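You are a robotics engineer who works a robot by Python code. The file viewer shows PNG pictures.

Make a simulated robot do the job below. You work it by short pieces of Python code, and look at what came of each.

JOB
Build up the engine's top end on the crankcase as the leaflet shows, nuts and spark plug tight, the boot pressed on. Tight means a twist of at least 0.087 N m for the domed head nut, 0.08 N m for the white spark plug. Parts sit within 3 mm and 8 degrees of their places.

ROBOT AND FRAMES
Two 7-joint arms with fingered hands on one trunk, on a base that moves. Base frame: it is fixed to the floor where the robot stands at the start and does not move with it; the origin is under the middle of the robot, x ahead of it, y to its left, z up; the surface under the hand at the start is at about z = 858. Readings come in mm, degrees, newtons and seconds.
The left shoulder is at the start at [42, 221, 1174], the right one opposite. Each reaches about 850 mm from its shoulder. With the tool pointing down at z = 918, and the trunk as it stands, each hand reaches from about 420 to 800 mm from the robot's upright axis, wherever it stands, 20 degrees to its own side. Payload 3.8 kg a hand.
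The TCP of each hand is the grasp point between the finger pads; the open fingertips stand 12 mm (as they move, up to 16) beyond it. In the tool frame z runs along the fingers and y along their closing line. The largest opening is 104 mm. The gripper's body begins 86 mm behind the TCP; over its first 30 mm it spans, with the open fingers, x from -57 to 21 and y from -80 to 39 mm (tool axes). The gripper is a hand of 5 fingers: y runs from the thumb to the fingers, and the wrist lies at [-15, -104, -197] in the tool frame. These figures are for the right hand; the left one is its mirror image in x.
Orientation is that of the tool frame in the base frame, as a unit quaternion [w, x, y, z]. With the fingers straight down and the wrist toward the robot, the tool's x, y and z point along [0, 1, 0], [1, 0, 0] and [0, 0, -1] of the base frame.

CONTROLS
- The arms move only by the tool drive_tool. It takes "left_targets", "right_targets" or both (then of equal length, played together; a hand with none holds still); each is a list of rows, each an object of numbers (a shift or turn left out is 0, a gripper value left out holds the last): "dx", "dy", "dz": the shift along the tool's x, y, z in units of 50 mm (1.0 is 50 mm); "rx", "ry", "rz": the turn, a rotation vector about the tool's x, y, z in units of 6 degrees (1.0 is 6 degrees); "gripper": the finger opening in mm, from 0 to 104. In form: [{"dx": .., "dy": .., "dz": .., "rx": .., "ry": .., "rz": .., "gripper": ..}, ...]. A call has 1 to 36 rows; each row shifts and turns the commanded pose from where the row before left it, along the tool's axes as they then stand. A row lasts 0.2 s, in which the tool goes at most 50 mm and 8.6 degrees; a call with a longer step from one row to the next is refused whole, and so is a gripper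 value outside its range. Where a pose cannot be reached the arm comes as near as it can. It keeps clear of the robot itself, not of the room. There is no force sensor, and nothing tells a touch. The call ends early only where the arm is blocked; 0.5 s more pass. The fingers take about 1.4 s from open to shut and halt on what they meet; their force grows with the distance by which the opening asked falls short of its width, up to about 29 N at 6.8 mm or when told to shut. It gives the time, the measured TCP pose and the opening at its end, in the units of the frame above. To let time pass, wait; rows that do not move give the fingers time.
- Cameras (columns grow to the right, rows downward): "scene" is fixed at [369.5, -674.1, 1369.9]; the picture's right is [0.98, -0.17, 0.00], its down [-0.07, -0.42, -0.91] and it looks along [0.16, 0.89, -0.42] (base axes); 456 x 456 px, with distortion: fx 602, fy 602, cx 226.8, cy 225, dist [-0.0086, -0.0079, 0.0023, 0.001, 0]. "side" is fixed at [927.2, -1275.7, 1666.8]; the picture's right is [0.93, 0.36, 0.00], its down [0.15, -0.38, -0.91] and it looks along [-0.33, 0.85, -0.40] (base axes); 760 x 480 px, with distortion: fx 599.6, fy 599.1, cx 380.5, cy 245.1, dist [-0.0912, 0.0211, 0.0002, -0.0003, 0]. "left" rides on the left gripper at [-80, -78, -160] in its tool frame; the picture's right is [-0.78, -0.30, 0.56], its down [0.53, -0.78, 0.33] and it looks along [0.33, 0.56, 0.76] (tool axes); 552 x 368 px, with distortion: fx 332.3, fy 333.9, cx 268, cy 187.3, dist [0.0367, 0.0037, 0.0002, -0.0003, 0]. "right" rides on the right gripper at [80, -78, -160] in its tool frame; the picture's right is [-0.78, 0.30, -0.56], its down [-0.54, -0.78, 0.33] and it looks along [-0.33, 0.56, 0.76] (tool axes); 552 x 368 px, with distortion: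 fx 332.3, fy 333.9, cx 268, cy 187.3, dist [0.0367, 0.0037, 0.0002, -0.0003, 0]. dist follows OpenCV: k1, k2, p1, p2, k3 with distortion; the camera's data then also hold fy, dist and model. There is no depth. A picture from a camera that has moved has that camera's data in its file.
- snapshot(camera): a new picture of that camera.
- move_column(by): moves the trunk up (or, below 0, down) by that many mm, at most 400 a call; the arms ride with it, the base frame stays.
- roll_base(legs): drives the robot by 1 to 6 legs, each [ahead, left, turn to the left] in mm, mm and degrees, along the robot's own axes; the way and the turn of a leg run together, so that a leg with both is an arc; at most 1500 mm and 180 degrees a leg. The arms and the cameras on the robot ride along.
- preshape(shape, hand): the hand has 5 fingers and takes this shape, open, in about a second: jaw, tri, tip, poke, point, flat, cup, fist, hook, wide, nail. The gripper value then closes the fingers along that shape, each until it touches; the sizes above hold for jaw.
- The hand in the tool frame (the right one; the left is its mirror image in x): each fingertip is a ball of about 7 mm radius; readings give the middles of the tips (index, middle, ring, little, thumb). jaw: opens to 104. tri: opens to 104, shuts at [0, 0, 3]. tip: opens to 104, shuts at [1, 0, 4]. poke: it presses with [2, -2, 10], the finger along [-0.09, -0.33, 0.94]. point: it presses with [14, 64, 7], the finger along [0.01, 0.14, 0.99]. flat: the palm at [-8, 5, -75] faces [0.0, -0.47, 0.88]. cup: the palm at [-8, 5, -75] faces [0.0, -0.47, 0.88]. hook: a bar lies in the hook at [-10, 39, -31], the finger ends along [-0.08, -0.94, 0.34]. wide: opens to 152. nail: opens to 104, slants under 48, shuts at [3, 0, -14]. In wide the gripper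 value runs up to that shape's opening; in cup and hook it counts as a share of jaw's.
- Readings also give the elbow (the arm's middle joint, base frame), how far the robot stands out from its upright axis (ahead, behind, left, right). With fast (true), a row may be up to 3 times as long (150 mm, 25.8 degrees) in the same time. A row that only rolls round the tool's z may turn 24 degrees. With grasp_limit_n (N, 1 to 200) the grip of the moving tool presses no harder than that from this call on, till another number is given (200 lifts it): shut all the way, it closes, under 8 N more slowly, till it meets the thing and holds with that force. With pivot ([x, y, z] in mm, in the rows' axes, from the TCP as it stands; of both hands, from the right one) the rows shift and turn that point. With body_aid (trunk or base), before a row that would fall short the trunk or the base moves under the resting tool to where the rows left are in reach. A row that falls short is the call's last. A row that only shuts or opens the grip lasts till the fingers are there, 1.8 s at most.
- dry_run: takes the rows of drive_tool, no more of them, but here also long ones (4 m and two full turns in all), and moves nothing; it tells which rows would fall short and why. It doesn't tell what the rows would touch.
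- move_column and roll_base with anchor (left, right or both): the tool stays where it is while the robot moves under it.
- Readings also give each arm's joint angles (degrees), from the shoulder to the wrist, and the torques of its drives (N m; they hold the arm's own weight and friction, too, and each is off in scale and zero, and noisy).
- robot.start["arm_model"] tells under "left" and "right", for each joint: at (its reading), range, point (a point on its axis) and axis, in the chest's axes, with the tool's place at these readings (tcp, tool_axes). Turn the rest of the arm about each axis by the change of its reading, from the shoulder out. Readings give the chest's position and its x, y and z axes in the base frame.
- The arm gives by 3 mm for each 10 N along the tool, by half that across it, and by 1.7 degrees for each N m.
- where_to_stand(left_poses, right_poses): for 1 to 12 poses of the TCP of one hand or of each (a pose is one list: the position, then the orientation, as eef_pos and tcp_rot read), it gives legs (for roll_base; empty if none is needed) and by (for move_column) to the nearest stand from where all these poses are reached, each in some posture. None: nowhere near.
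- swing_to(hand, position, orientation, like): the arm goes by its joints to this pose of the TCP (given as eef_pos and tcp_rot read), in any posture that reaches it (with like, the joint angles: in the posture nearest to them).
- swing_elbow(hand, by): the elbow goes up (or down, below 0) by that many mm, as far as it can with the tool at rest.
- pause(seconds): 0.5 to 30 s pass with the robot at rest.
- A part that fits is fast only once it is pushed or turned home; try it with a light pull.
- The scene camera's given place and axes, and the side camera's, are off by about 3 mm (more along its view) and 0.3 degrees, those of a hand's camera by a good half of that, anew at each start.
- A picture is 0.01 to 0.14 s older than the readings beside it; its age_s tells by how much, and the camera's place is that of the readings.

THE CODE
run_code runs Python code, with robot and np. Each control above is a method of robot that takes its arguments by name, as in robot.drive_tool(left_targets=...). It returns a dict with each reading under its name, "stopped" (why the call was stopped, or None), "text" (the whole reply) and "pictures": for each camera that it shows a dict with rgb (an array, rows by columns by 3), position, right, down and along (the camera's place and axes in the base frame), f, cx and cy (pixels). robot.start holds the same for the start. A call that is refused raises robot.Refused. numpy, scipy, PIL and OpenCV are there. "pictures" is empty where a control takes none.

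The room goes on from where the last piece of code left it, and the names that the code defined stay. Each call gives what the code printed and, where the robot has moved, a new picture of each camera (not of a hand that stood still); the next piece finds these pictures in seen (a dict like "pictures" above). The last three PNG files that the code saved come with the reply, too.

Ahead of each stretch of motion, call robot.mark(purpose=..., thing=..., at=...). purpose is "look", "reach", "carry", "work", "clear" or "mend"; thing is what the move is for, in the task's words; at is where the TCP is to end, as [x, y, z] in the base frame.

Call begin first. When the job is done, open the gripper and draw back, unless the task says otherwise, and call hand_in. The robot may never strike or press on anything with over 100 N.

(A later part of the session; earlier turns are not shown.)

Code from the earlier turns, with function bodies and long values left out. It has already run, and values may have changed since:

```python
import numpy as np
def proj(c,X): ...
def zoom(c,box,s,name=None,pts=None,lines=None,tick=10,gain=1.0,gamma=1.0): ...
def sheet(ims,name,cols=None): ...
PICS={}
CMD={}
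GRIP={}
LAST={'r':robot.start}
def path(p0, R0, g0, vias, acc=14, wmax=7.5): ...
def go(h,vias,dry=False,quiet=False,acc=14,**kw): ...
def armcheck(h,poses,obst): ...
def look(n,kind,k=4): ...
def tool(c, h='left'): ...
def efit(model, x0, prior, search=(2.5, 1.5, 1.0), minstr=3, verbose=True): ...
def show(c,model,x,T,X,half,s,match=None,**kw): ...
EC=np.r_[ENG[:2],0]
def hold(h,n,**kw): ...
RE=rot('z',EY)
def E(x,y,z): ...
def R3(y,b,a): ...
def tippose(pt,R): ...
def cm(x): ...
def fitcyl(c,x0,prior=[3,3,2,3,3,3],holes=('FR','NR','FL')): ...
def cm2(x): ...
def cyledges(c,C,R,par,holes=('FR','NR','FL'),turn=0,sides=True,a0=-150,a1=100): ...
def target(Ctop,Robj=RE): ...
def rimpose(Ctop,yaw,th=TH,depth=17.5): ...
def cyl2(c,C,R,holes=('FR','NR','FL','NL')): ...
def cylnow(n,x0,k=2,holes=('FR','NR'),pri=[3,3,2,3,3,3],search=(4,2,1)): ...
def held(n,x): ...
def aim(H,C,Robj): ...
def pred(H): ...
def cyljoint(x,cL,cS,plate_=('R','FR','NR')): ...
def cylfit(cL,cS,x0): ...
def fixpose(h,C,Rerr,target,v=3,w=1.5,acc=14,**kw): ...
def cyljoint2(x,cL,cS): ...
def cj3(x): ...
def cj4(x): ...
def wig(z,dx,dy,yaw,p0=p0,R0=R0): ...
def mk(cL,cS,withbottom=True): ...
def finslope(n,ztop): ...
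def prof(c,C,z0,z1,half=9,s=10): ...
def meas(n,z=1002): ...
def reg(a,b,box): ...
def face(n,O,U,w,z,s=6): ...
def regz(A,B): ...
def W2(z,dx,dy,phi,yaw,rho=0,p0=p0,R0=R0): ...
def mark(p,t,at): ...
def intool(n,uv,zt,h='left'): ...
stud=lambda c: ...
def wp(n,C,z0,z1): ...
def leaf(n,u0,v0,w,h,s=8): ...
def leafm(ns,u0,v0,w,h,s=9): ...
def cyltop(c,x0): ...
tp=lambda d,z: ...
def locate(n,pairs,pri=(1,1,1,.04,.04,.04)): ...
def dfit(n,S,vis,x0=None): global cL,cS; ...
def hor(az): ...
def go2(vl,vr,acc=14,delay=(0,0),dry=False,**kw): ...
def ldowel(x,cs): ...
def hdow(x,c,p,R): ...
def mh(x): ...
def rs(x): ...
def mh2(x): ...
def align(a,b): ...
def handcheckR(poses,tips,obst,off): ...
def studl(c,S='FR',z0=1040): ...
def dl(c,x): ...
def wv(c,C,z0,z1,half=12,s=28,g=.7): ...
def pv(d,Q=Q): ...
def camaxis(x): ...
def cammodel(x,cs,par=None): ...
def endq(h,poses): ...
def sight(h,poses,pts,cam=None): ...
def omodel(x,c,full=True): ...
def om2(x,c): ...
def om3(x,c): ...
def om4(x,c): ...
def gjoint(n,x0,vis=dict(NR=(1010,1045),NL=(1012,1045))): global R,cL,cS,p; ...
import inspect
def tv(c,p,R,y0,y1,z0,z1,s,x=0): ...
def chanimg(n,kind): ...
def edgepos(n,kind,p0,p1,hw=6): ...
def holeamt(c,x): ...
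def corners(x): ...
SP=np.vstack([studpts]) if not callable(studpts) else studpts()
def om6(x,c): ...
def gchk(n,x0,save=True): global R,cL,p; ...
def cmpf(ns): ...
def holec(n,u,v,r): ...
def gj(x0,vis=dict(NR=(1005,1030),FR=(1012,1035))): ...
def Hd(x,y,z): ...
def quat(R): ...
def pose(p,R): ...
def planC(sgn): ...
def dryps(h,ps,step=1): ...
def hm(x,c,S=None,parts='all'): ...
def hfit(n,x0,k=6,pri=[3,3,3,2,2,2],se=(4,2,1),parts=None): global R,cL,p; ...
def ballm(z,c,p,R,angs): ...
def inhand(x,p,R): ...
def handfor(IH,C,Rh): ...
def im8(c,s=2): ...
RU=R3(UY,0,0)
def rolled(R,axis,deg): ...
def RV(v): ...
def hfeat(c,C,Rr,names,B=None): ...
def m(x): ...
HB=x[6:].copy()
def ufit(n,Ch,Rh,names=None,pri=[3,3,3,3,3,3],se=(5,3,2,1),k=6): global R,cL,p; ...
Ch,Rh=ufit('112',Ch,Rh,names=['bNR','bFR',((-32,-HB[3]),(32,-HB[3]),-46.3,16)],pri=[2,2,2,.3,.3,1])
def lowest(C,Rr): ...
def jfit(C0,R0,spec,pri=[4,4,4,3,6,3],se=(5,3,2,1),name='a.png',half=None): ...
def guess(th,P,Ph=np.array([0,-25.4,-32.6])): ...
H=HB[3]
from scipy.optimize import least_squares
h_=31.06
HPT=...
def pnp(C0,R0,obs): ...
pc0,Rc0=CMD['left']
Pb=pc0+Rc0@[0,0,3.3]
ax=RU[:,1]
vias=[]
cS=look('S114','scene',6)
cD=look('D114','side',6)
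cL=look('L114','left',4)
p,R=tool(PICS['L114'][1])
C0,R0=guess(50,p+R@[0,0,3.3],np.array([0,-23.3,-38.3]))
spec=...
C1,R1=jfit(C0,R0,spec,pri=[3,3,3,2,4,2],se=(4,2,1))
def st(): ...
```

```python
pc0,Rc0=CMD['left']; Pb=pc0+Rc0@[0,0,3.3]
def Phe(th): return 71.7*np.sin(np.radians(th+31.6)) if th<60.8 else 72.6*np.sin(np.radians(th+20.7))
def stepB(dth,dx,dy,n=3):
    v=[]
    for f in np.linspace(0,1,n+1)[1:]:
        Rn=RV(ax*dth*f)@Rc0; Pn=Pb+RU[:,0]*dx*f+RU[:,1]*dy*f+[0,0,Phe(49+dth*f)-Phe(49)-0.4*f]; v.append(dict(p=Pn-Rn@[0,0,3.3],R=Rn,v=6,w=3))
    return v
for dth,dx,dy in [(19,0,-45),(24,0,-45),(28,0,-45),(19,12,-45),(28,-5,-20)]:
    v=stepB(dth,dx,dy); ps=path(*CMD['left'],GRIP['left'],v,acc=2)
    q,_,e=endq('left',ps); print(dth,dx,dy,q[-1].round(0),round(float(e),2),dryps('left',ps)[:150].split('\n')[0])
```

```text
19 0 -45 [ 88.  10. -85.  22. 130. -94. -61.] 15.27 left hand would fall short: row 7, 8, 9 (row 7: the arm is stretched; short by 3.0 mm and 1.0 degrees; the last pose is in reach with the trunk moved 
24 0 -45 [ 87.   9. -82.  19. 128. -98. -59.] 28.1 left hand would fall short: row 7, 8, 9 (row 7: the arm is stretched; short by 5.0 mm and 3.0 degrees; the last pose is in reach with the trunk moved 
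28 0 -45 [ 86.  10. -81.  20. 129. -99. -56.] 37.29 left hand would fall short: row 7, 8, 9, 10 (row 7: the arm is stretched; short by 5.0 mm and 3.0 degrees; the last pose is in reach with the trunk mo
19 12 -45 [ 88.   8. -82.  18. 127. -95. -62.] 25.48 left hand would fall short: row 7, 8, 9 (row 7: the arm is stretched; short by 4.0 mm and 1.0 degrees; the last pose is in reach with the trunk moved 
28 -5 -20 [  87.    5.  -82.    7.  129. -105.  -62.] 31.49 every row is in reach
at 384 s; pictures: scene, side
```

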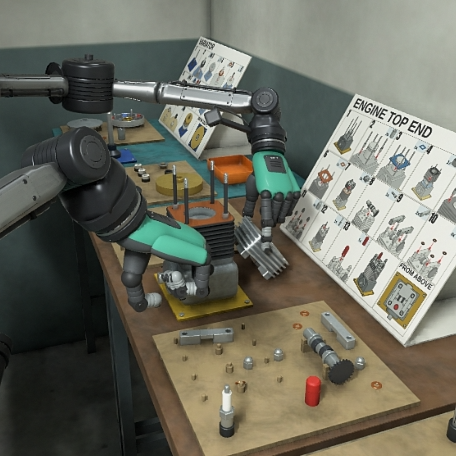

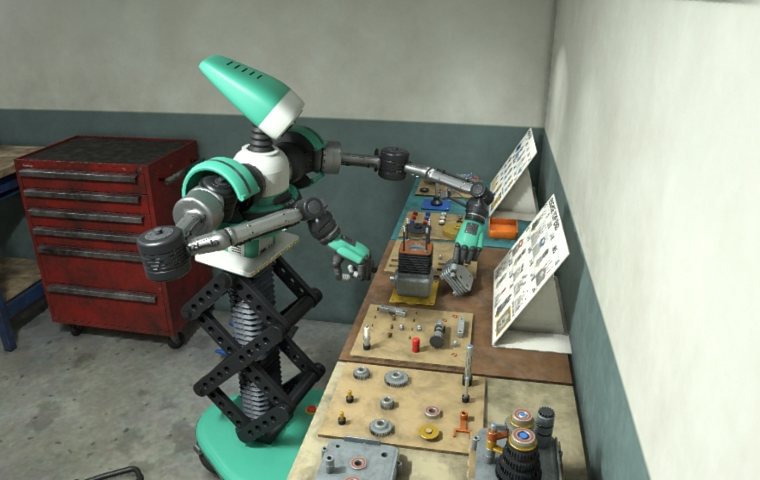

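```python
def boxpts(C,Rr,hx,hy,z0,z1,st=8):
    P=[]
    for z in np.arange(z0,z1+.1,(z1-z0)/max(1,round((z1-z0)/st))):
        for t in np.linspace(-1,1,int(2*max(hx,hy)/st)+2):
            P+=[[t*hx,hy,z],[t*hx,-hy,z],[hx,t*hy,z],[-hx,t*hy,z]]
    return np.array(P)@Rr.T+[C[0],C[1],0]
ENG=np.vstack([boxpts(EC,RE,52,52,856,925),boxpts(EC,RE,43.5,43.5,925,993),SP,boxpts(EC,RE,64,70,850,856)])
La,Lb,Lt=np.array([662.8,399.1,851.]),np.array([742,-21.2,851.]),np.array([814.3,433.2,1110.2])
LEAF=np.array([La+s*(Lb-La)+t*(Lt-La) for s in np.linspace(0,1,44) for t in np.linspace(0,1,31)])
RB=np.vstack([boxpts([608.5,-43.5],R3(101.7,0,0),45,11,858,890),boxpts([618,-91],R3(101.7,0,0),3,20,858,899),boxpts([650.6,15],R3(100.8,0,0),38,7,858,874),boxpts([461.6,30],R3(-3,0,0),38,7,858,874),boxpts([460.2,-149.6],np.eye(3),7,7,858,926),boxpts([572.8,-115.9],np.eye(3),8,8,858,892)])
ALL=np.vstack([ENG,LEAF,RB])
def clampR(skew=25,tilt=10):
    z=np.array([np.cos(np.radians(skew)),np.sin(np.radians(skew)),0]); y=np.array([0,0,-1.]); x_=np.cross(y,z); M=np.c_[x_,y,z]
    M=M@RV([tilt,0,0]); 
    t=np.array([-27.9,0,-12+2.5])-M@[0,-21.5,2.5]
    return t,M
tC,MC=clampR(); print(tC,MC, 'fingers',tC+MC@[8.7,21,3.5],tC+MC@[-8.7,21,3.5])
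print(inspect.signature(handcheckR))
tipsR=np.array([[8.7,33,3.5],[-8.7,33,3.5],[-25,-7,-55],[-36,-9,-62],[0,-33,2.5]])
def standpose(xc,yc,az=6):
    Ru=R3(az,0,0); Rs=np.c_[Ru[:,1],[0,0,-1.],-Ru[:,0]]; return np.array([xc,yc,850.3+45.2])-Rs@[0,0,-29.15],Rs
for xc,yc in [(611,236),(611,200),(600,200),(625,236)]:
    Cs,Rs=standpose(xc,yc); Pt,Rt=Cs+Rs@tC,Rs@MC
    ps=[(Pt-Rt[:,2]*d,Rt,50) for d in (60,40,20,0)]
    print(xc,yc,Pt.round(),'wrist',(Pt+Rt@[-15,-104,-197]).round(),[handcheckR(ps,tipsR,O) for O in (ENG,LEAF,RB)])
```

```text
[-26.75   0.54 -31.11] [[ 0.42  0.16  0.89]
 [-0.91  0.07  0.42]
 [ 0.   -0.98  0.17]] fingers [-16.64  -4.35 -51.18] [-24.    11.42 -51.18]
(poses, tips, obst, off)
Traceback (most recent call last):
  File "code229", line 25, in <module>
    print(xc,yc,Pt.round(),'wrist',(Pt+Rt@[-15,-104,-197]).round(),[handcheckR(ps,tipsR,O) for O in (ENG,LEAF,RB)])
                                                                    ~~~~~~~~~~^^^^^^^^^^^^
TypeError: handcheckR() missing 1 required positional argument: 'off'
at 384 s; pictures: none, as the robot has not moved
```

```python
def clampR(skew=25,tilt=10):
    z=np.array([np.cos(np.radians(skew)),np.sin(np.radians(skew)),0]); y=np.array([0,0,-1.]); x_=np.cross(y,z); M=RV([0,-tilt,0])@np.c_[x_,y,z]
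    t=np.array([-27.9,0,-12+2.5])-M@[0,-21.5,2.5]
    return t,M
tC,MC=clampR(); print(tC,MC, 'fingers',tC+MC@[8.7,21,3.5],tC+MC@[-8.7,21,3.5])
for xc,yc in [(611,236),(611,200),(600,200),(625,236)]:
    Cs,Rs=standpose(xc,yc); Pt,Rt=Cs+Rs@tC,Rs@MC
    ps=[(Pt-Rt[:,2]*d,Rt,50) for d in (60,40,20,0)]
    print(xc,yc,Pt.round(),'wrist',(Pt+Rt@[-15,-104,-197]).round(),[handcheckR(ps,tipsR,O,np.zeros(3)) for O in (ENG,LEAF,RB)])
Cs,Rs=standpose(611,236); Pt,Rt=Cs+Rs@tC,Rs@MC
def Hpose(z): return E(0,0,z)+RE@tC, RE@MC
P1_,R1_=Hpose(1120); P2_,R2_=Hpose(1062)
print(P1_,(P1_+R1_@[-15,-104,-197]).round(),(P2_+R2_@[-15,-104,-197]).round())
vias=[dict(p=Pt-Rt[:,2]*90+[0,0,20],R=Rt,v=49),dict(p=Pt,v=49),dict(p=Pt+[0,0,60],v=49),dict(p=np.array([590,120,1090.]),R=RV([0,0,60])@R1_,v=49),dict(p=P1_,R=R1_,v=49),dict(p=P2_,v=49)]
ps=path(*CMD['right'],GRIP['right'],vias,acc=40,wmax=8.4); print(len(ps))
print(dryps('right',ps,2)); q,_,e=endq('right',ps); print(q[::2].round(0),e)
```

```text
[-26.4   -1.06 -31.07] [[ 0.42  0.17  0.89]
 [-0.91  0.    0.42]
 [ 0.07 -0.98  0.16]] fingers [-16.01  -7.46 -50.56] [-23.25   8.31 -51.84]
611 236 [616. 210. 897.] wrist [567.   4. 966.] [(np.float64(45.2), 3, 20, array([530., 168., 910.])), (np.float64(38.8), 3, 3, array([717., 197., 877.])), (np.float64(29.3), 1, 18, array([650.,  54., 874.]))]
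611 200 [616. 174. 897.] wrist [567. -32. 966.] [(np.float64(38.5), 3, 20, array([535., 139., 910.])), (np.float64(44.6), 3, 3, array([724., 158., 877.])), (np.float64(14.0), 2, 18, array([650.,  54., 874.]))]
600 200 [605. 174. 897.] wrist [556. -32. 966.] [(np.float64(27.7), 3, 20, array([535., 139., 910.])), (np.float64(53.9), 3, 3, array([717., 167., 868.])), (np.float64(13.3), 2, 18, array([650.,  54., 874.]))]
625 236 [630. 210. 897.] wrist [581.   4. 966.] [(np.float64(59.0), 3, 20, array([530., 168., 910.])), (np.float64(26.9), 3, 3, array([722., 198., 886.])), (np.float64(30.4), 1, 18, array([650.,  54., 874.]))]
[ 448.54  174.36 1088.93] [ 265.   69. 1159.] [ 265.   69. 1101.]
32
every row is in reach
right fingertips at the last pose, as now bent (base frame): [[442.0, 166.0, 1013.0], [406.0, 155.0, 1027.0], [389.0, 164.0, 1027.0], [377.0, 170.0, 1026.0], [436.0, 165.0, 1045.0]]
[[  73.   77.  -63.  135. -111.   64. -138.]
 [  71.   64.  -64.  119. -104.   55. -139.]
 [  68.   51.  -63.  101.  -93.   46. -145.]
 [  64.   35.  -59.   78.  -78.   42. -159.]
 [  60.   18.  -52.   59.  -73.   42. -171.]
 [  57.   12.  -48.   60.  -84.   40. -166.]
 [  61.   16.  -51.   66.  -86.   44. -145.]
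 [  64.   19.  -52.   68.  -85.   51. -127.]
 [  67.   21.  -52.   69.  -82.   58. -111.]
 [  69.   23.  -51.   69.  -78.   65.  -97.]
 [  71.   25.  -50.   68.  -73.   71.  -82.]
 [  72.   27.  -50.   70.  -68.   75.  -67.]
 [  66.   39.  -52.   97.  -79.   55.  -41.]
 [  66.   45.  -59.  119. -110.   45.    1.]
 [  63.   39.  -61.  132. -145.   61.   37.]
 [  70.   34.  -77.  135. -163.   74.   60.]] 0.27243507412547263
at 384 s; pictures: scene, side
```

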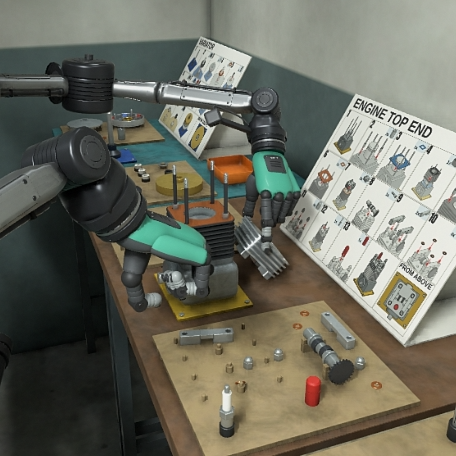

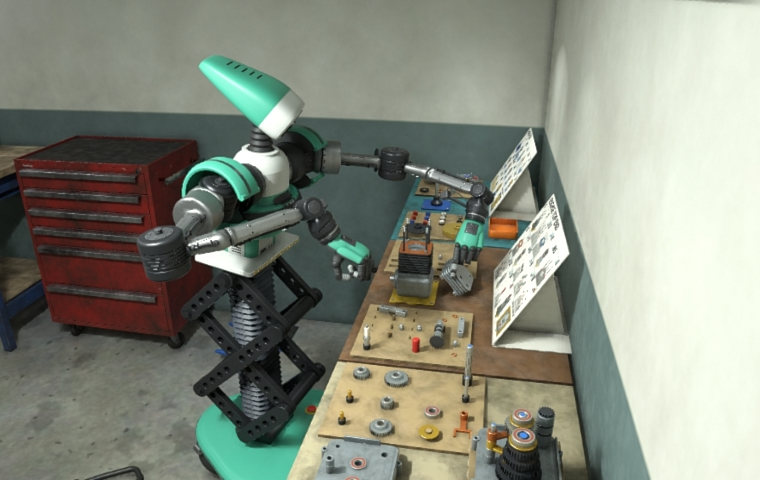

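```python
def Pxe(th): return -71.7*np.cos(np.radians(th+31.6)) if th<60.8 else 13.7-72.6*np.cos(np.radians(th+20.7))
vias=[]
for th in (56,63,71,80):
    f=(th-49)/31; Rn=RV(ax*3*f)@Rc0; Pn=Pb+RU[:,0]*(Pxe(th)-Pxe(49))+[0,0,Phe(th)-Phe(49)-1.6*min(1,f*4)]; vias.append(dict(p=Pn-Rn@[0,0,3.3],R=Rn,v=4.5,w=3))
ps=path(*CMD['left'],GRIP['left'],vias,acc=2); t=dryps('left',ps); print(t)
if t.startswith('every'):
    go('left',vias,acc=2)
    cS=look('S115','scene',6); cD=look('D115','side',6); cL=look('L115','left',4); p,R=tool(PICS['L115'][1])
    sheet([zoom(cS,(225,195,325,295),9,gamma=.9,tick=10),zoom(cD,(435,250,495,310),15,gamma=.9,tick=10)],'a.png')
```

```text
every row is in reach
left fingertips at the last pose, as now bent (base frame): [[620.0, 191.0, 919.0], [637.0, 247.0, 977.0], [654.0, 251.0, 978.0], [667.0, 255.0, 981.0], [607.0, 290.0, 918.0]]
left t 387.5 cmd [612.27 238.   920.89] read-cmd [0.43 1.4  3.41] rot [ 0.08 -0.06  0.26] ypr [-81.79  -0.89 -14.93] w 87.4 stop None
   q [85.5, 6.1, -34.1, 10.9, 74.5, -95.1, -75.4] tq [19.78, 0.25, 2.19, 4.25, 1.0, -0.2, -0.03] chest [2.1, 106.6, 1179.9]
   tips [[0.4, 48.5, 3.8], [8.6, -2.2, -58.8], [25.0, -4.8, -64.4], [37.1, -6.0, -70.8], [0.3, -49.3, 2.4]]
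at 387 s; pictures: scene, left, side, a.png
```

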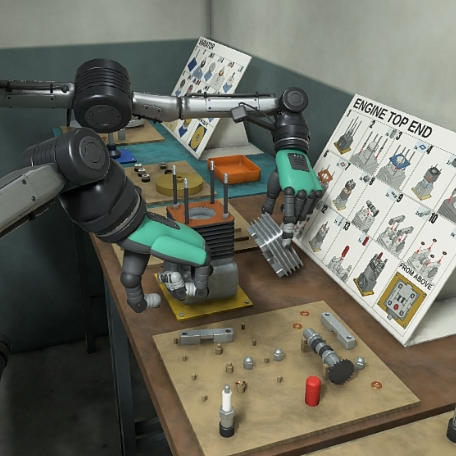

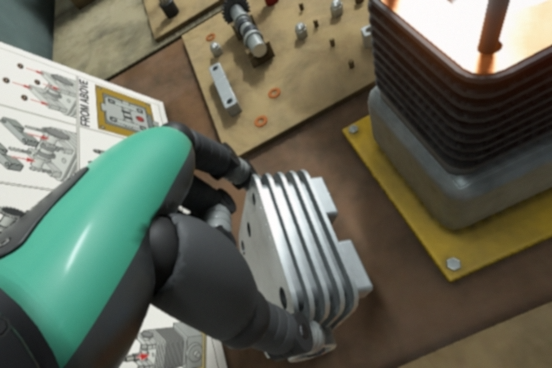

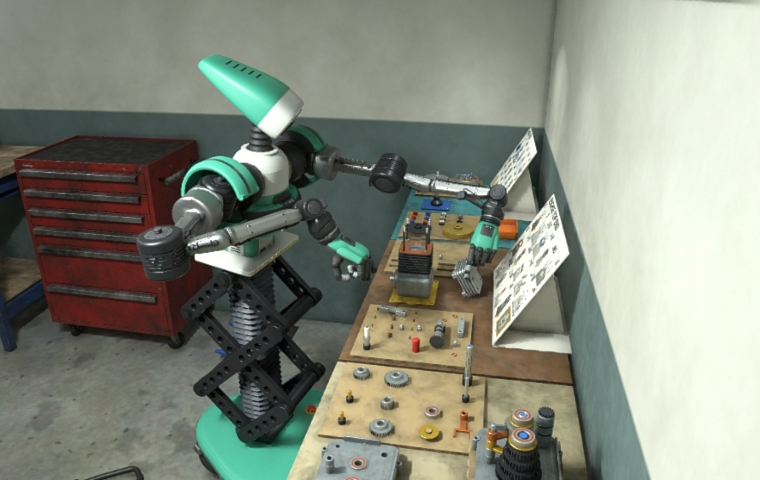

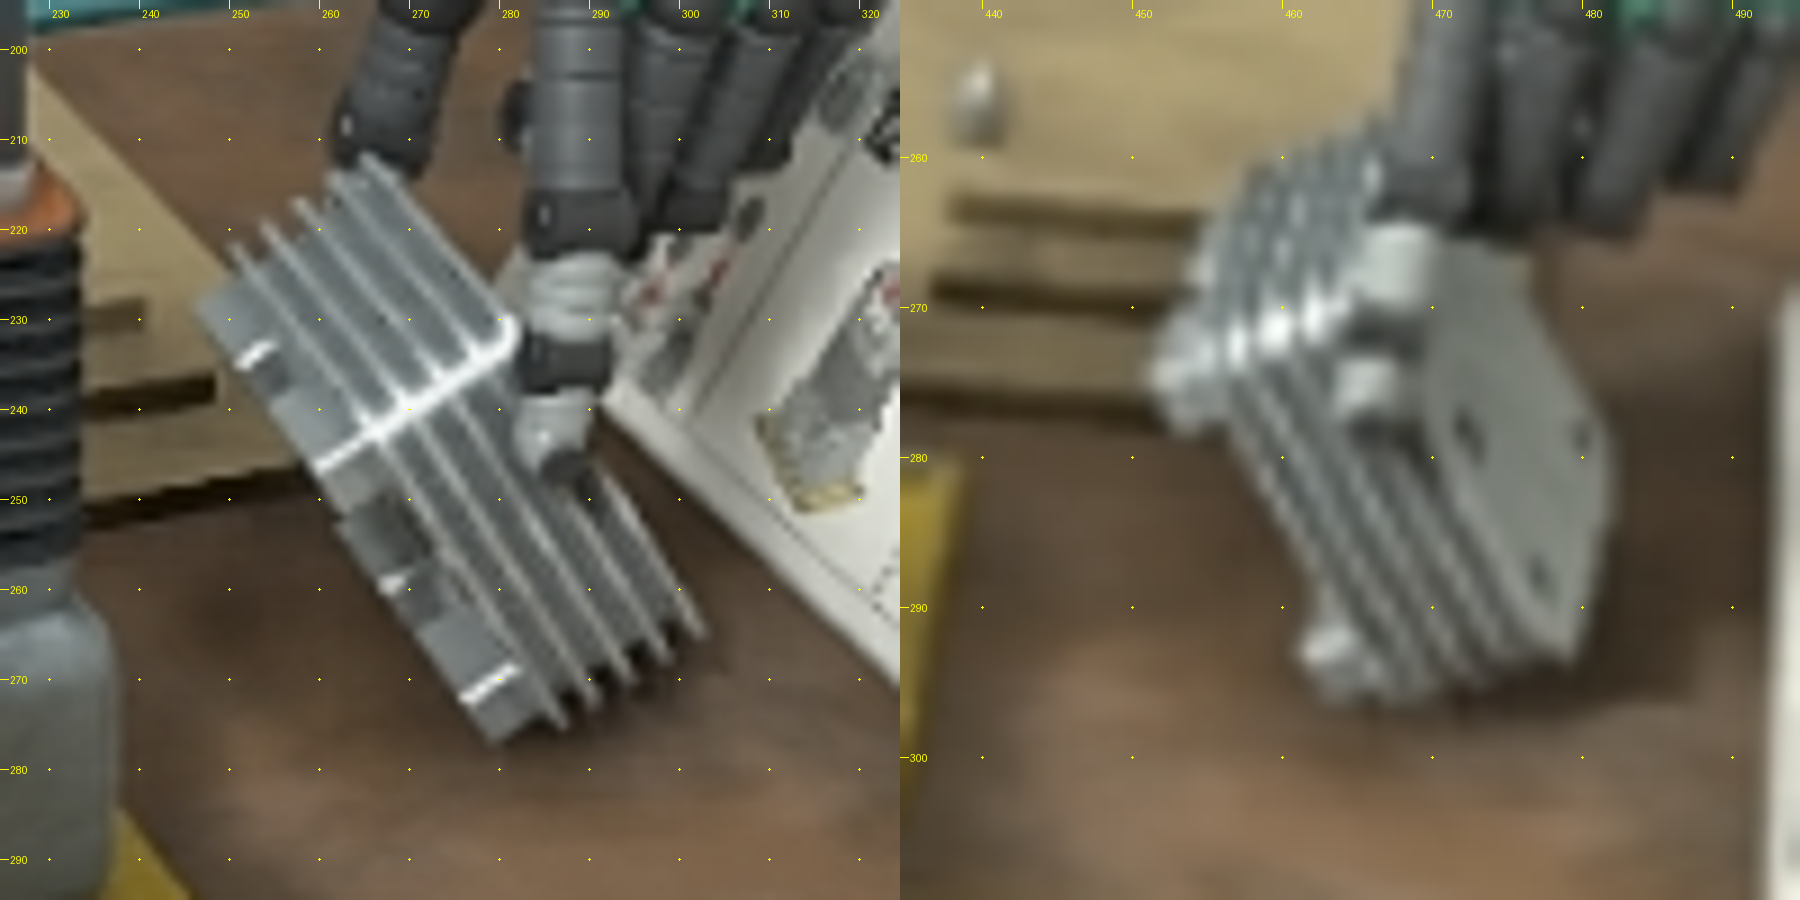

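```python
C0,R0=guess(60,p+R@[0,0,3.3],np.array([0,-22.6,-37.6]))
spec=[(cL,['bNR','bFR',((-32,-H),(32,-H),-46.3,16),((-34,-38.3),(-12,-38.3),0,6),((12,-38.3),(34,-38.3),0,6)]),(cD,['bP','bNL',((-30,H),(30,H),-46.3,8)])]
C1,R1=pnp(C0,R0,[(cL,'bNR',(254,199)),(cL,'bFR',(283,297)),(cD,'bP',(472.3,278.8)),(cD,'bNL',(477.1,287.8)),(cD,'bFL',(480.1,278.8)),(cS,(-38,-38.3,0),(259.5,246.5)),(cS,(-38,38.3,0),(279,277))])
C1,R1=jfit(C1,R1,spec,pri=[2,2,2,2,2,2],se=(3,2,1)); st()
```

```text
pnp res [-0.3 -0.1 -0.   0.2  0.1 -0.4  0.2  0.2 -0.5 -0.7 -0.7  0.2  0.1  0.8]
fit [589.89 236.05 881.56  -0.76   0.06  -0.15] sd [0.09 0.3  0.21 0.29 0.12 0.08] rms 0.12
tilt 59.53101184990244 [[605.  275.9 848.4]
 [618.5 279.4 848.6]
 [613.4 200.3 848.7]
 [627.4 199.9 848.8]]
tips in head [[-48.1, -24.0, -40.9], [49.6, -25.4, -38.4]]
at 387 s; pictures: a.png
```

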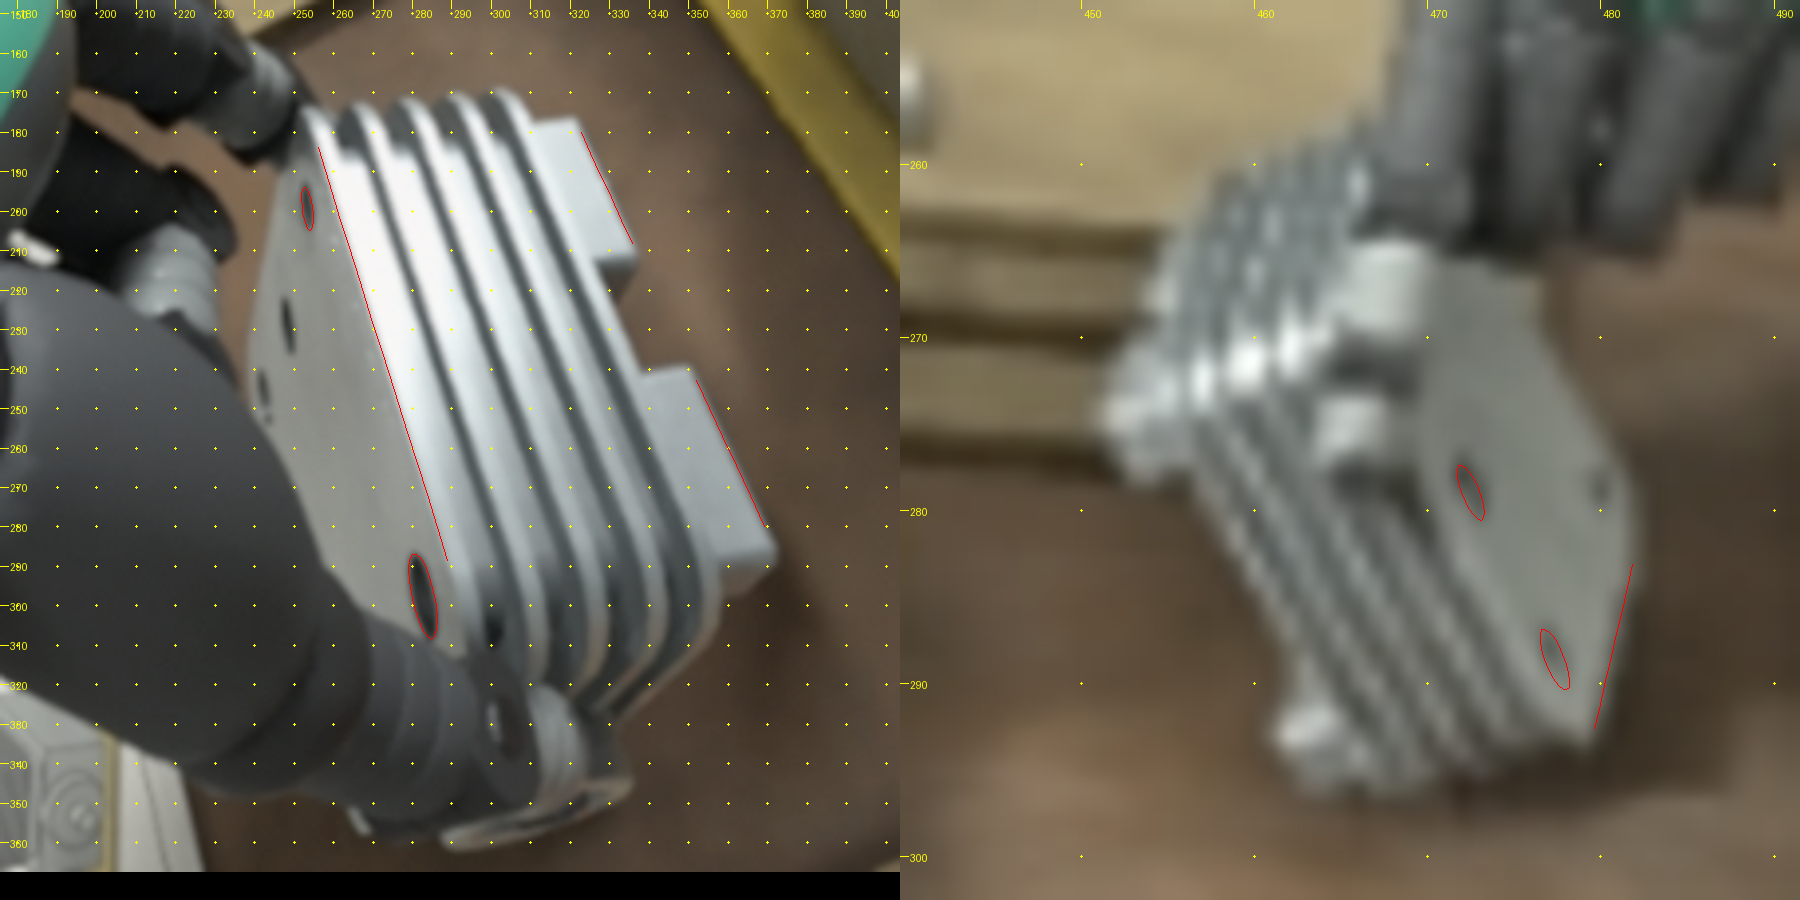

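```python
pc0,Rc0=CMD['left']; Pb=pc0+Rc0@[0,0,3.3]
vias=[]
for f in (.3,.65,1):
    Rn=RV(ax*10*f**1.5)@Rc0; Pn=Pb+RU[:,0]*(-36*f)+[0,0,2.4*min(1,f*2.5)]; vias.append(dict(p=Pn-Rn@[0,0,3.3],R=Rn,v=5,w=3))
ps=path(*CMD['left'],GRIP['left'],vias,acc=2); t=dryps('left',ps); print(t)
if t.startswith('every'):
    go('left',vias,acc=2)
    cS=look('S116','scene',6); cD=look('D116','side',6); cL=look('L116','left',4); p,R=tool(PICS['L116'][1])
    C0,R0=guess(69.5,p+R@[0,0,3.3],np.array([0,-24.7,-39.6]))
    spec=[(cL,['bNR','bFR',((-32,-H),(32,-H),-46.3,16),((-34,-38.3),(-12,-38.3),0,6),((12,-38.3),(34,-38.3),0,6)]),(cD,[((-30,H),(30,H),-46.3,8)]),(cS,[((-H,-20),(-H,30),-12,8)])]
    C1,R1=jfit(C0,R0,spec,pri=[2,2,2,2,3,2],se=(4,2,1)); st()
```

```text
every row is in reach
left fingertips at the last pose, as now bent (base frame): [[584.0, 186.0, 921.0], [611.0, 243.0, 974.0], [628.0, 247.0, 972.0], [641.0, 251.0, 973.0], [570.0, 284.0, 920.0]]
left t 389.5 cmd [577.13 233.24 923.1 ] read-cmd [1.87 1.36 1.7 ] rot [ 0.02 -0.4  -0.05] ypr [-81.93  -0.94 -24.6 ] w 87.1 stop None
   q [80.4, 8.4, -32.8, 19.7, 76.7, -102.6, -65.9] tq [19.37, 1.02, 2.65, 4.01, 1.21, -0.62, 0.07] chest [3.0, 106.3, 1179.7]
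   tips [[0.6, 49.1, 4.9], [8.6, -2.2, -58.8], [25.0, -4.8, -64.4], [37.1, -6.0, -70.8], [0.2, -50.1, 3.2]]
fit [557.31 232.91 885.12   2.59  -9.09  -1.73] sd [0.4  1.03 1.17 0.72 0.33 0.06] rms 0.21
tilt 60.16896596688353 [[594.3 197.5 851. ]
 [580.3 197.9 851.1]
 [572.  273.5 852.7]
 [585.6 277.  852.8]]
tips in head [[-50.6, -21.9, -38.3], [48.5, -21.5, -34.7]]
at 389 s; pictures: scene, left, side, a.png
```

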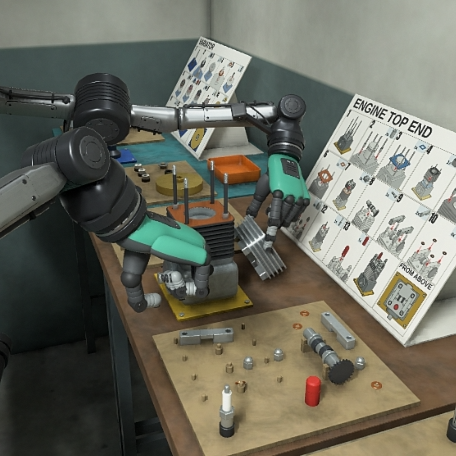

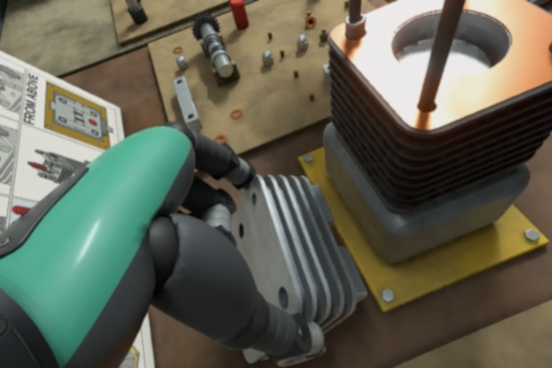

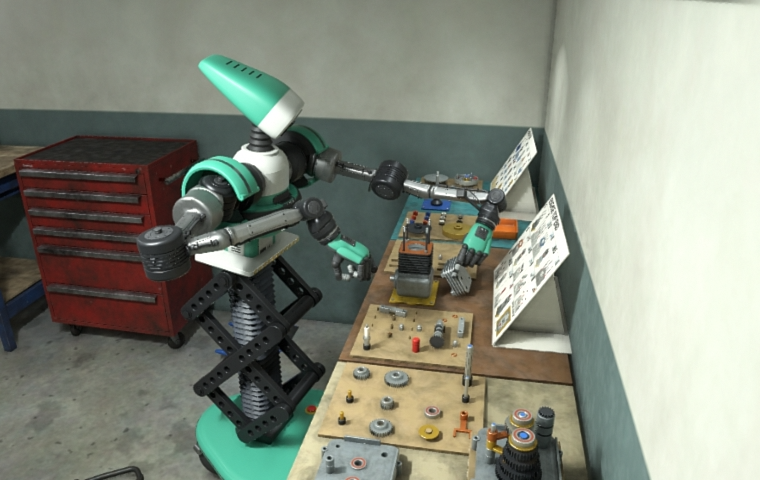

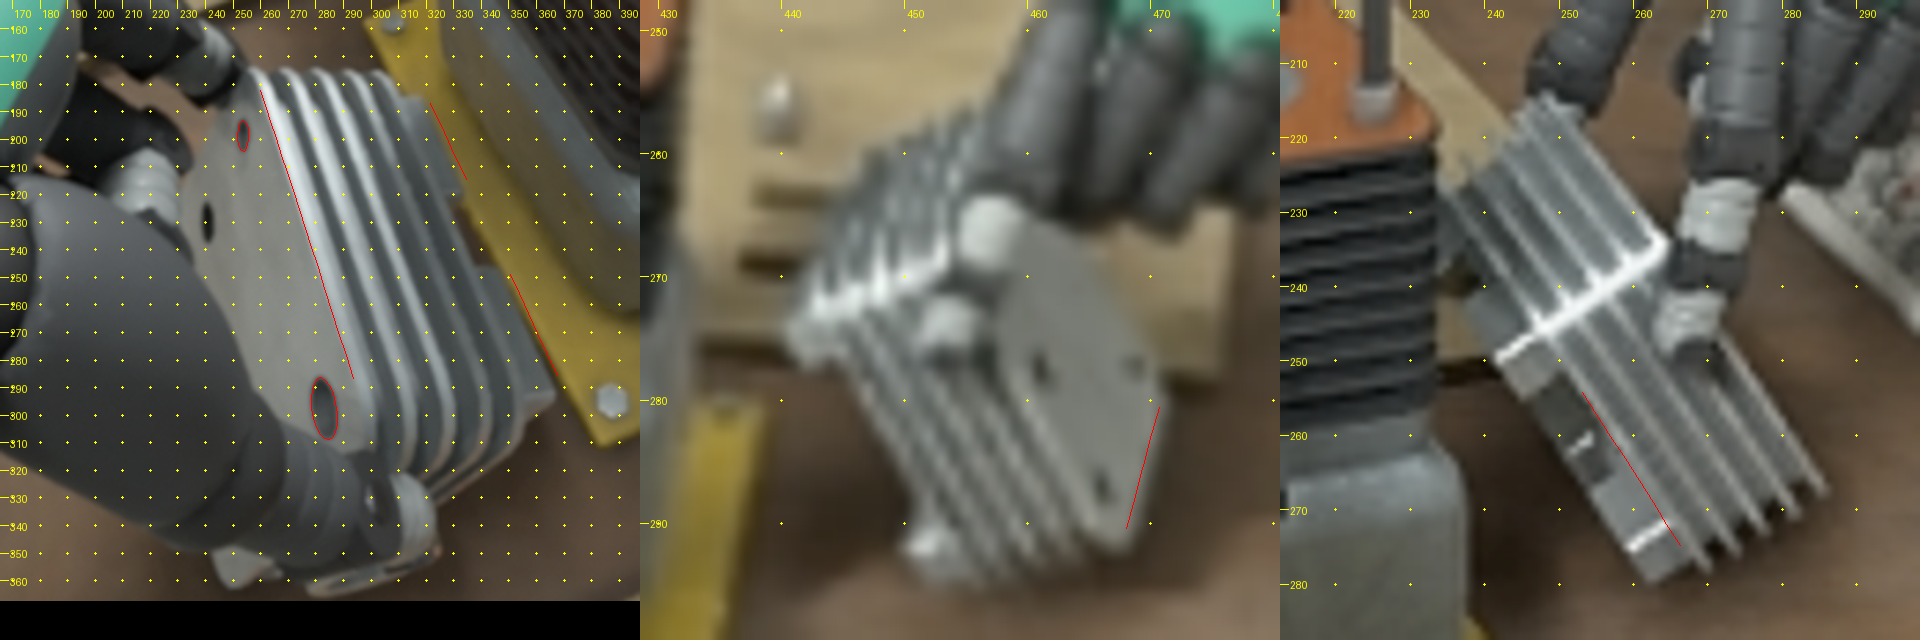

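```python
hold('left',4,grasp_limit_n=2)
pc0,Rc0=CMD['left']; Pb=pc0+Rc0@[0,0,3.3]
vias=[]
for f in (.35,.7,1):
    Rn=RV(ax*-7*f)@Rc0; Pn=Pb+RU[:,0]*(27*f)+[0,0,[.3,-.3,-2][len(vias)]]; vias.append(dict(p=Pn-Rn@[0,0,3.3],R=Rn,v=4,w=3))
ps=path(*CMD['left'],GRIP['left'],vias,acc=2); t=dryps('left',ps); print(t)
mid=LAST['r']['left_fingertips'][1][2]; print('gauge',mid)
if t.startswith('every') and mid>-55:
    go('left',vias,acc=2)
cS=look('S117','scene',6); cD=look('D117','side',6); cL=look('L117','left',4); p,R=tool(PICS['L117'][1])
sheet([zoom(cS,(225,195,325,295),9,gamma=.9,tick=10),zoom(cD,(435,250,495,310),15,gamma=.9,tick=10)],'a.png')
```

```text
left t 390.7 cmd [577.13 233.24 923.1 ] read-cmd [2.07 1.16 2.6 ] rot [-0.21 -0.28  0.01] ypr [-81.88  -1.16 -24.75] w 86.4 stop None
   q [80.3, 8.5, -32.7, 19.7, 76.8, -102.6, -65.8] tq [19.17, 0.56, 2.35, 3.93, 0.94, -0.33, 0.0] chest [2.7, 106.5, 1179.7]
   tips [[0.1, 49.1, 4.0], [9.2, -4.0, -53.6], [25.1, -5.4, -60.5], [36.6, -7.0, -67.3], [0.4, -50.5, 3.8]]
left hand would fall short: row 9 (row 9: the arm is stretched; short by 4.0 mm and 0.0 degrees; the last pose is in reach with the trunk moved by -150.0 mm; with body_aid the robot looks for a place from which the rows are in reach)
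left fingertips at the last pose, as now bent (base frame): [[611.0, 190.0, 919.0], [629.0, 247.0, 971.0], [646.0, 252.0, 972.0], [658.0, 255.0, 975.0], [597.0, 289.0, 918.0]]
gauge -53.6
at 391 s; pictures: scene, side, a.png
```

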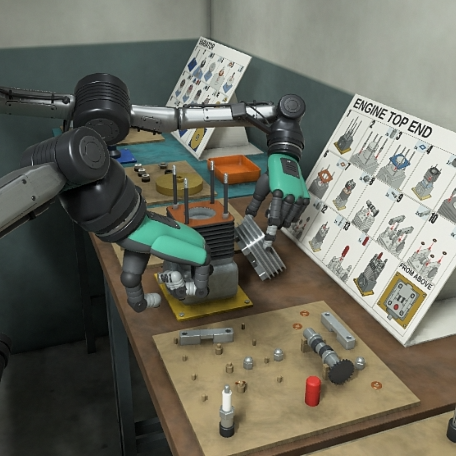

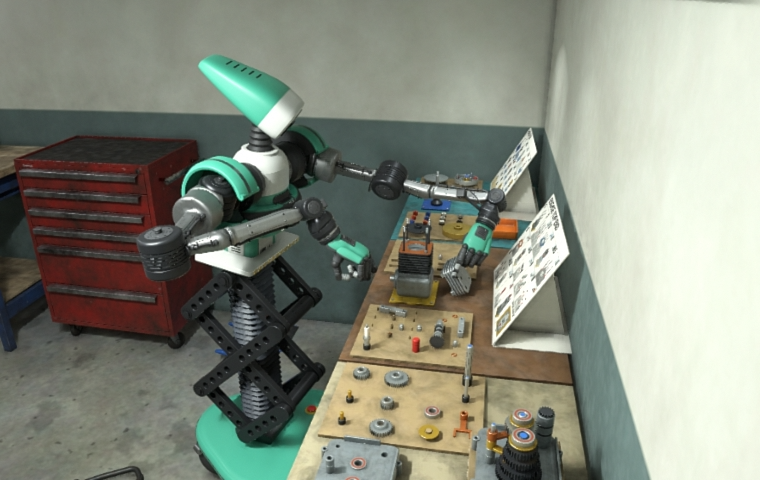

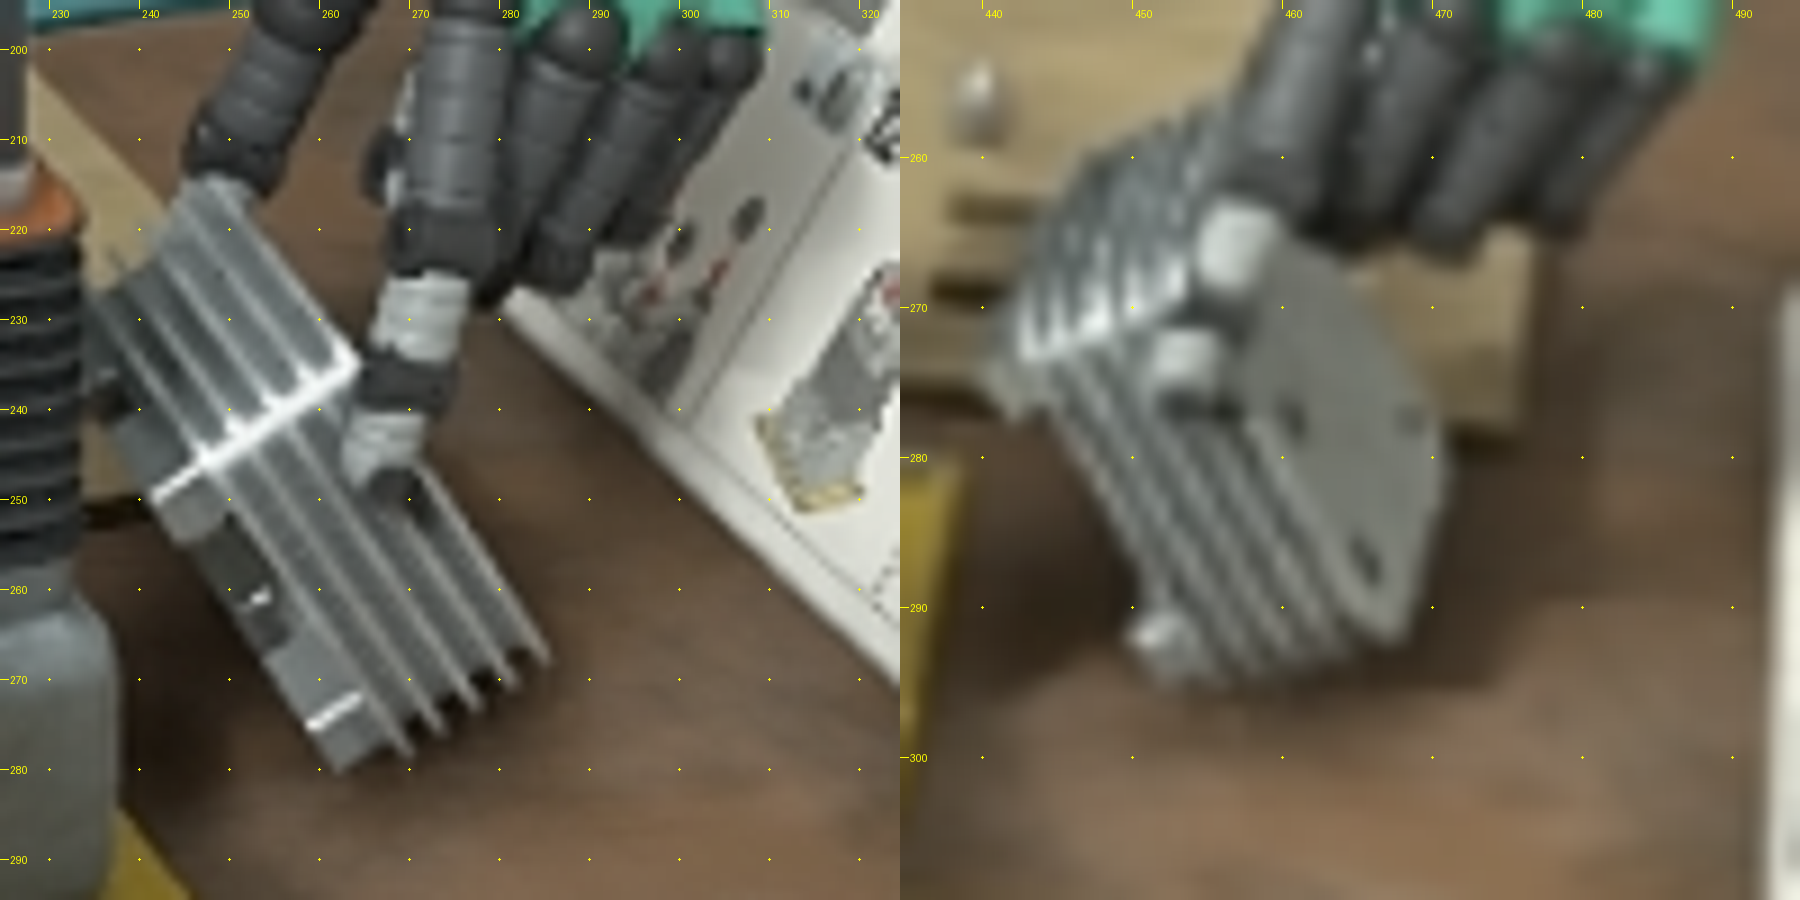

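```python
pc0,Rc0=CMD['left']; Pb=pc0+Rc0@[0,0,3.3]
Rn=RV(ax*-27)@Rc0
go('left',[dict(p=Pb+[1.5,0,-2]-Rn@[0,0,3.3],R=Rn,v=4,w=5)],acc=3,grasp_limit_n=1)
cS=look('S118','scene',6); cD=look('D118','side',6); cL=look('L118','left',4); p,R=tool(PICS['L118'][1])
sheet([zoom(cS,(225,195,325,295),9,gamma=.9,tick=10),zoom(cD,(435,250,495,310),15,gamma=.9,tick=10)],'a.png')
```

```text
left t 392.7 cmd [577.14 233.04 921.4 ] read-cmd [1.26 2.86 1.6 ] rot [-0.27 -0.25 -0.  ] ypr [-82.34  -1.3    2.21] w 85.7 stop None
   q [56.8, 24.0, -29.1, 73.9, 72.6, -89.8, -56.9] tq [15.52, 1.58, 4.01, 3.42, 0.58, 0.27, -0.04] chest [2.6, 105.9, 1179.3]
   tips [[-0.8, 50.2, 4.2], [9.5, -3.2, -49.4], [24.5, -6.5, -56.9], [36.1, -8.0, -62.9], [0.4, -50.5, 3.8]]
at 393 s; pictures: scene, left, side, a.png
```

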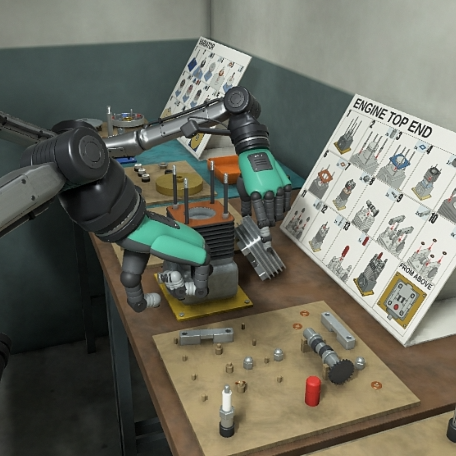

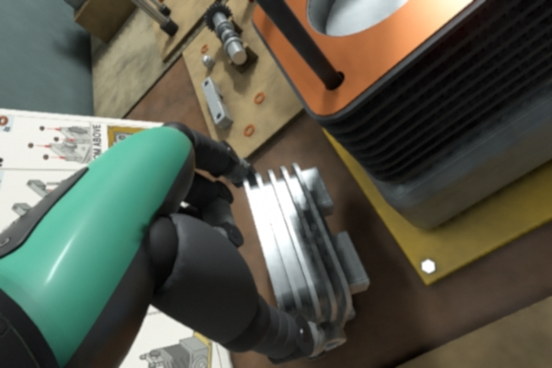

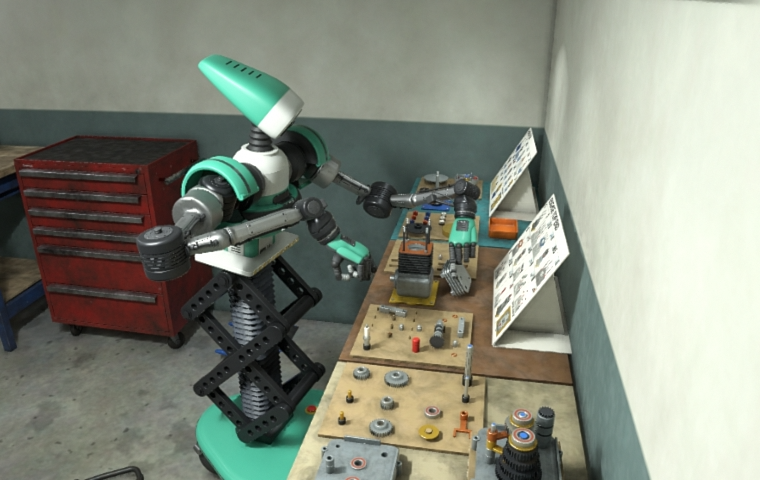

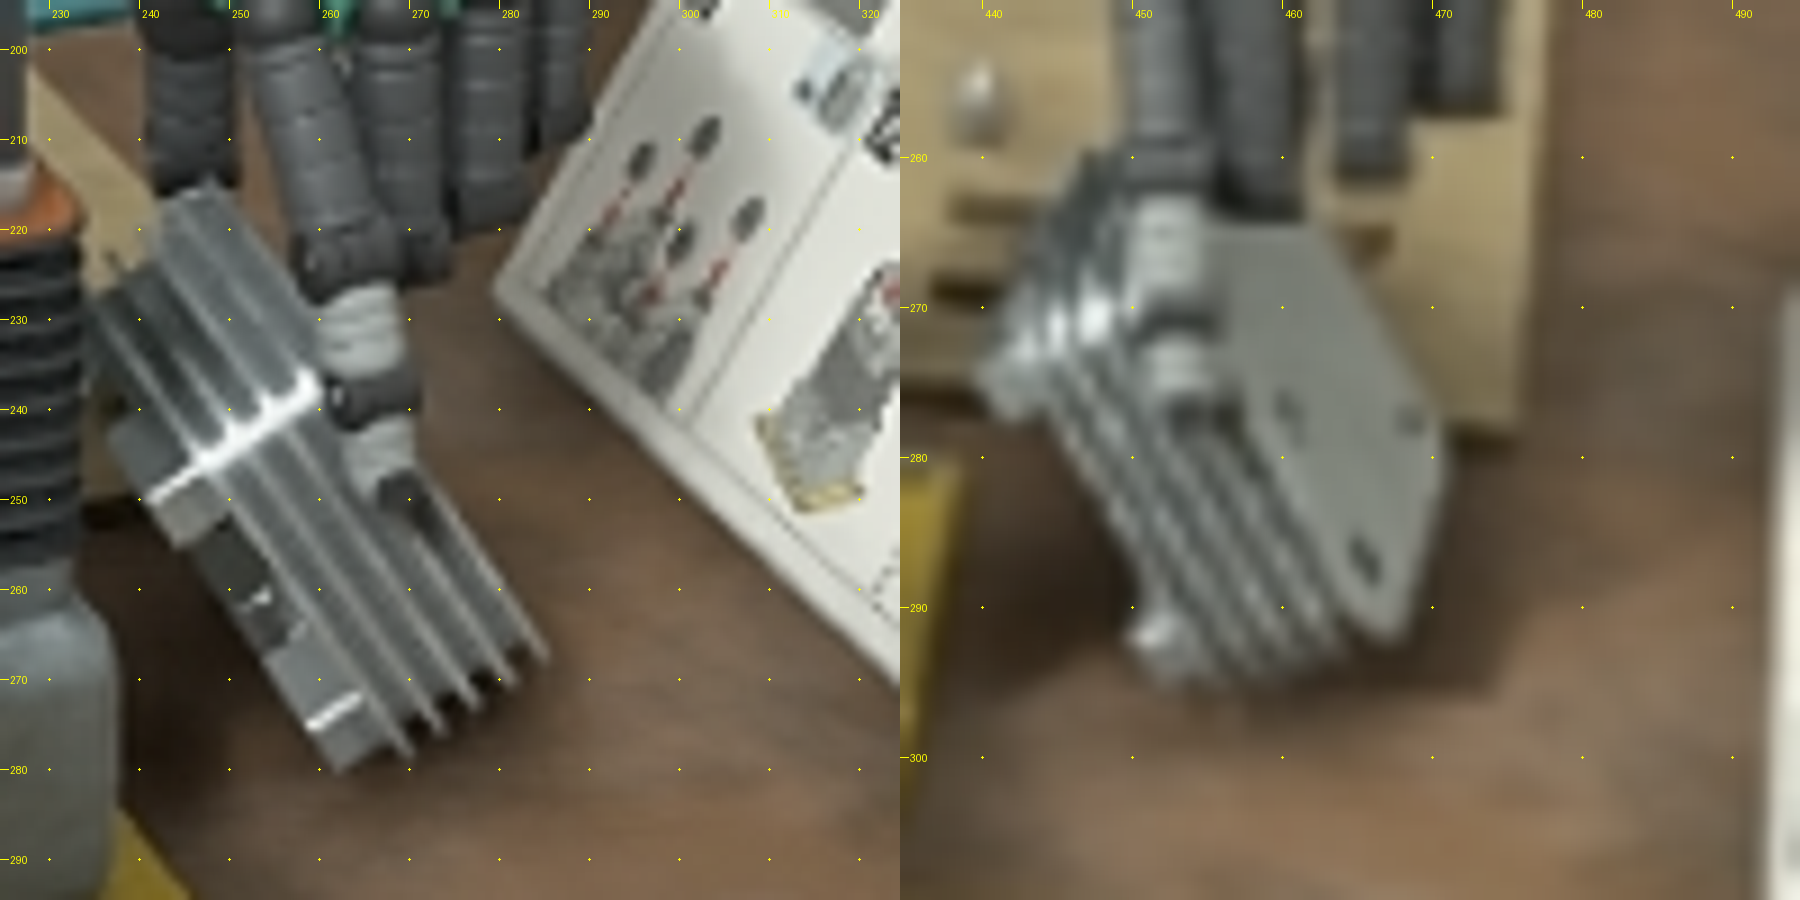

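```python
print(LAST['r']['left_elbow'])
hold('left',3,grasp_limit_n=3)
pc0,Rc0=CMD['left']; Pb=pc0+Rc0@[0,0,3.3]
vias=[]
for th in (67,75,83):
    f=(th-60.8)/22.2; Rn=RV(ax*17*f)@Rc0; Pn=Pb+RU[:,0]*(Pxe(th)-Pxe(60.81)+1)+[0,0,Phe(th)-Phe(60.81)-0.3]; vias.append(dict(p=Pn-Rn@[0,0,3.3],R=Rn,v=4,w=3))
ps=path(*CMD['left'],GRIP['left'],vias,acc=2); t=dryps('left',ps); print(t); armcheck('left',ps,ENG)
if t.startswith('every'):
    go('left',vias,acc=2)
cS=look('S119','scene',6); cD=look('D119','side',6); cL=look('L119','left',4); p,R=tool(PICS['L119'][1])
sheet([zoom(cS,(225,195,325,295),9,gamma=.9,tick=10),zoom(cD,(435,250,495,310),15,gamma=.9,tick=10)],'a.png')
```

```text
[267.3, 431.0, 1019.5]
left t 393.4 cmd [577.14 233.04 921.4 ] read-cmd [1.36 2.76 1.7 ] rot [-0.27 -0.25  0.12] ypr [-82.22  -1.3    2.21] w 86.6 stop None
   q [56.8, 24.0, -29.1, 73.9, 72.5, -89.7, -56.8] tq [14.92, 2.06, 3.9, 3.56, 0.49, 0.26, -0.01] chest [2.5, 105.9, 1179.3]
   tips [[0.2, 49.4, 4.2], [9.0, -4.5, -52.2], [24.8, -7.1, -58.7], [36.0, -7.6, -66.2], [0.4, -50.5, 3.8]]
every row is in reach
left fingertips at the last pose, as now bent (base frame): [[614.0, 191.0, 917.0], [629.0, 247.0, 968.0], [646.0, 253.0, 972.0], [658.0, 255.0, 975.0], [600.0, 290.0, 916.0]]
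{'fore': 102, 'wrist': 74, 'cam': 58, 'upper': 136} q [ 79.  10. -33.  25.  74. -97. -69.] e 0.1
left t 395.7 cmd [606.75 237.05 919.72] read-cmd [1.25 0.05 3.78] rot [ 0.08 -0.18  0.15] ypr [-81.9   -0.92 -14.81] w 86.4 stop None
   q [78.7, 10.0, -32.1, 25.7, 74.0, -96.8, -68.8] tq [18.53, 1.2, 2.37, 3.88, 0.71, -0.19, -0.06] chest [2.6, 106.1, 1179.3]
   tips [[-0.7, 50.3, 4.6], [9.0, -4.5, -52.2], [24.8, -7.1, -58.7], [36.0, -7.6, -66.2], [-0.3, -50.7, 3.4]]
at 396 s; pictures: scene, left, side, a.png
```

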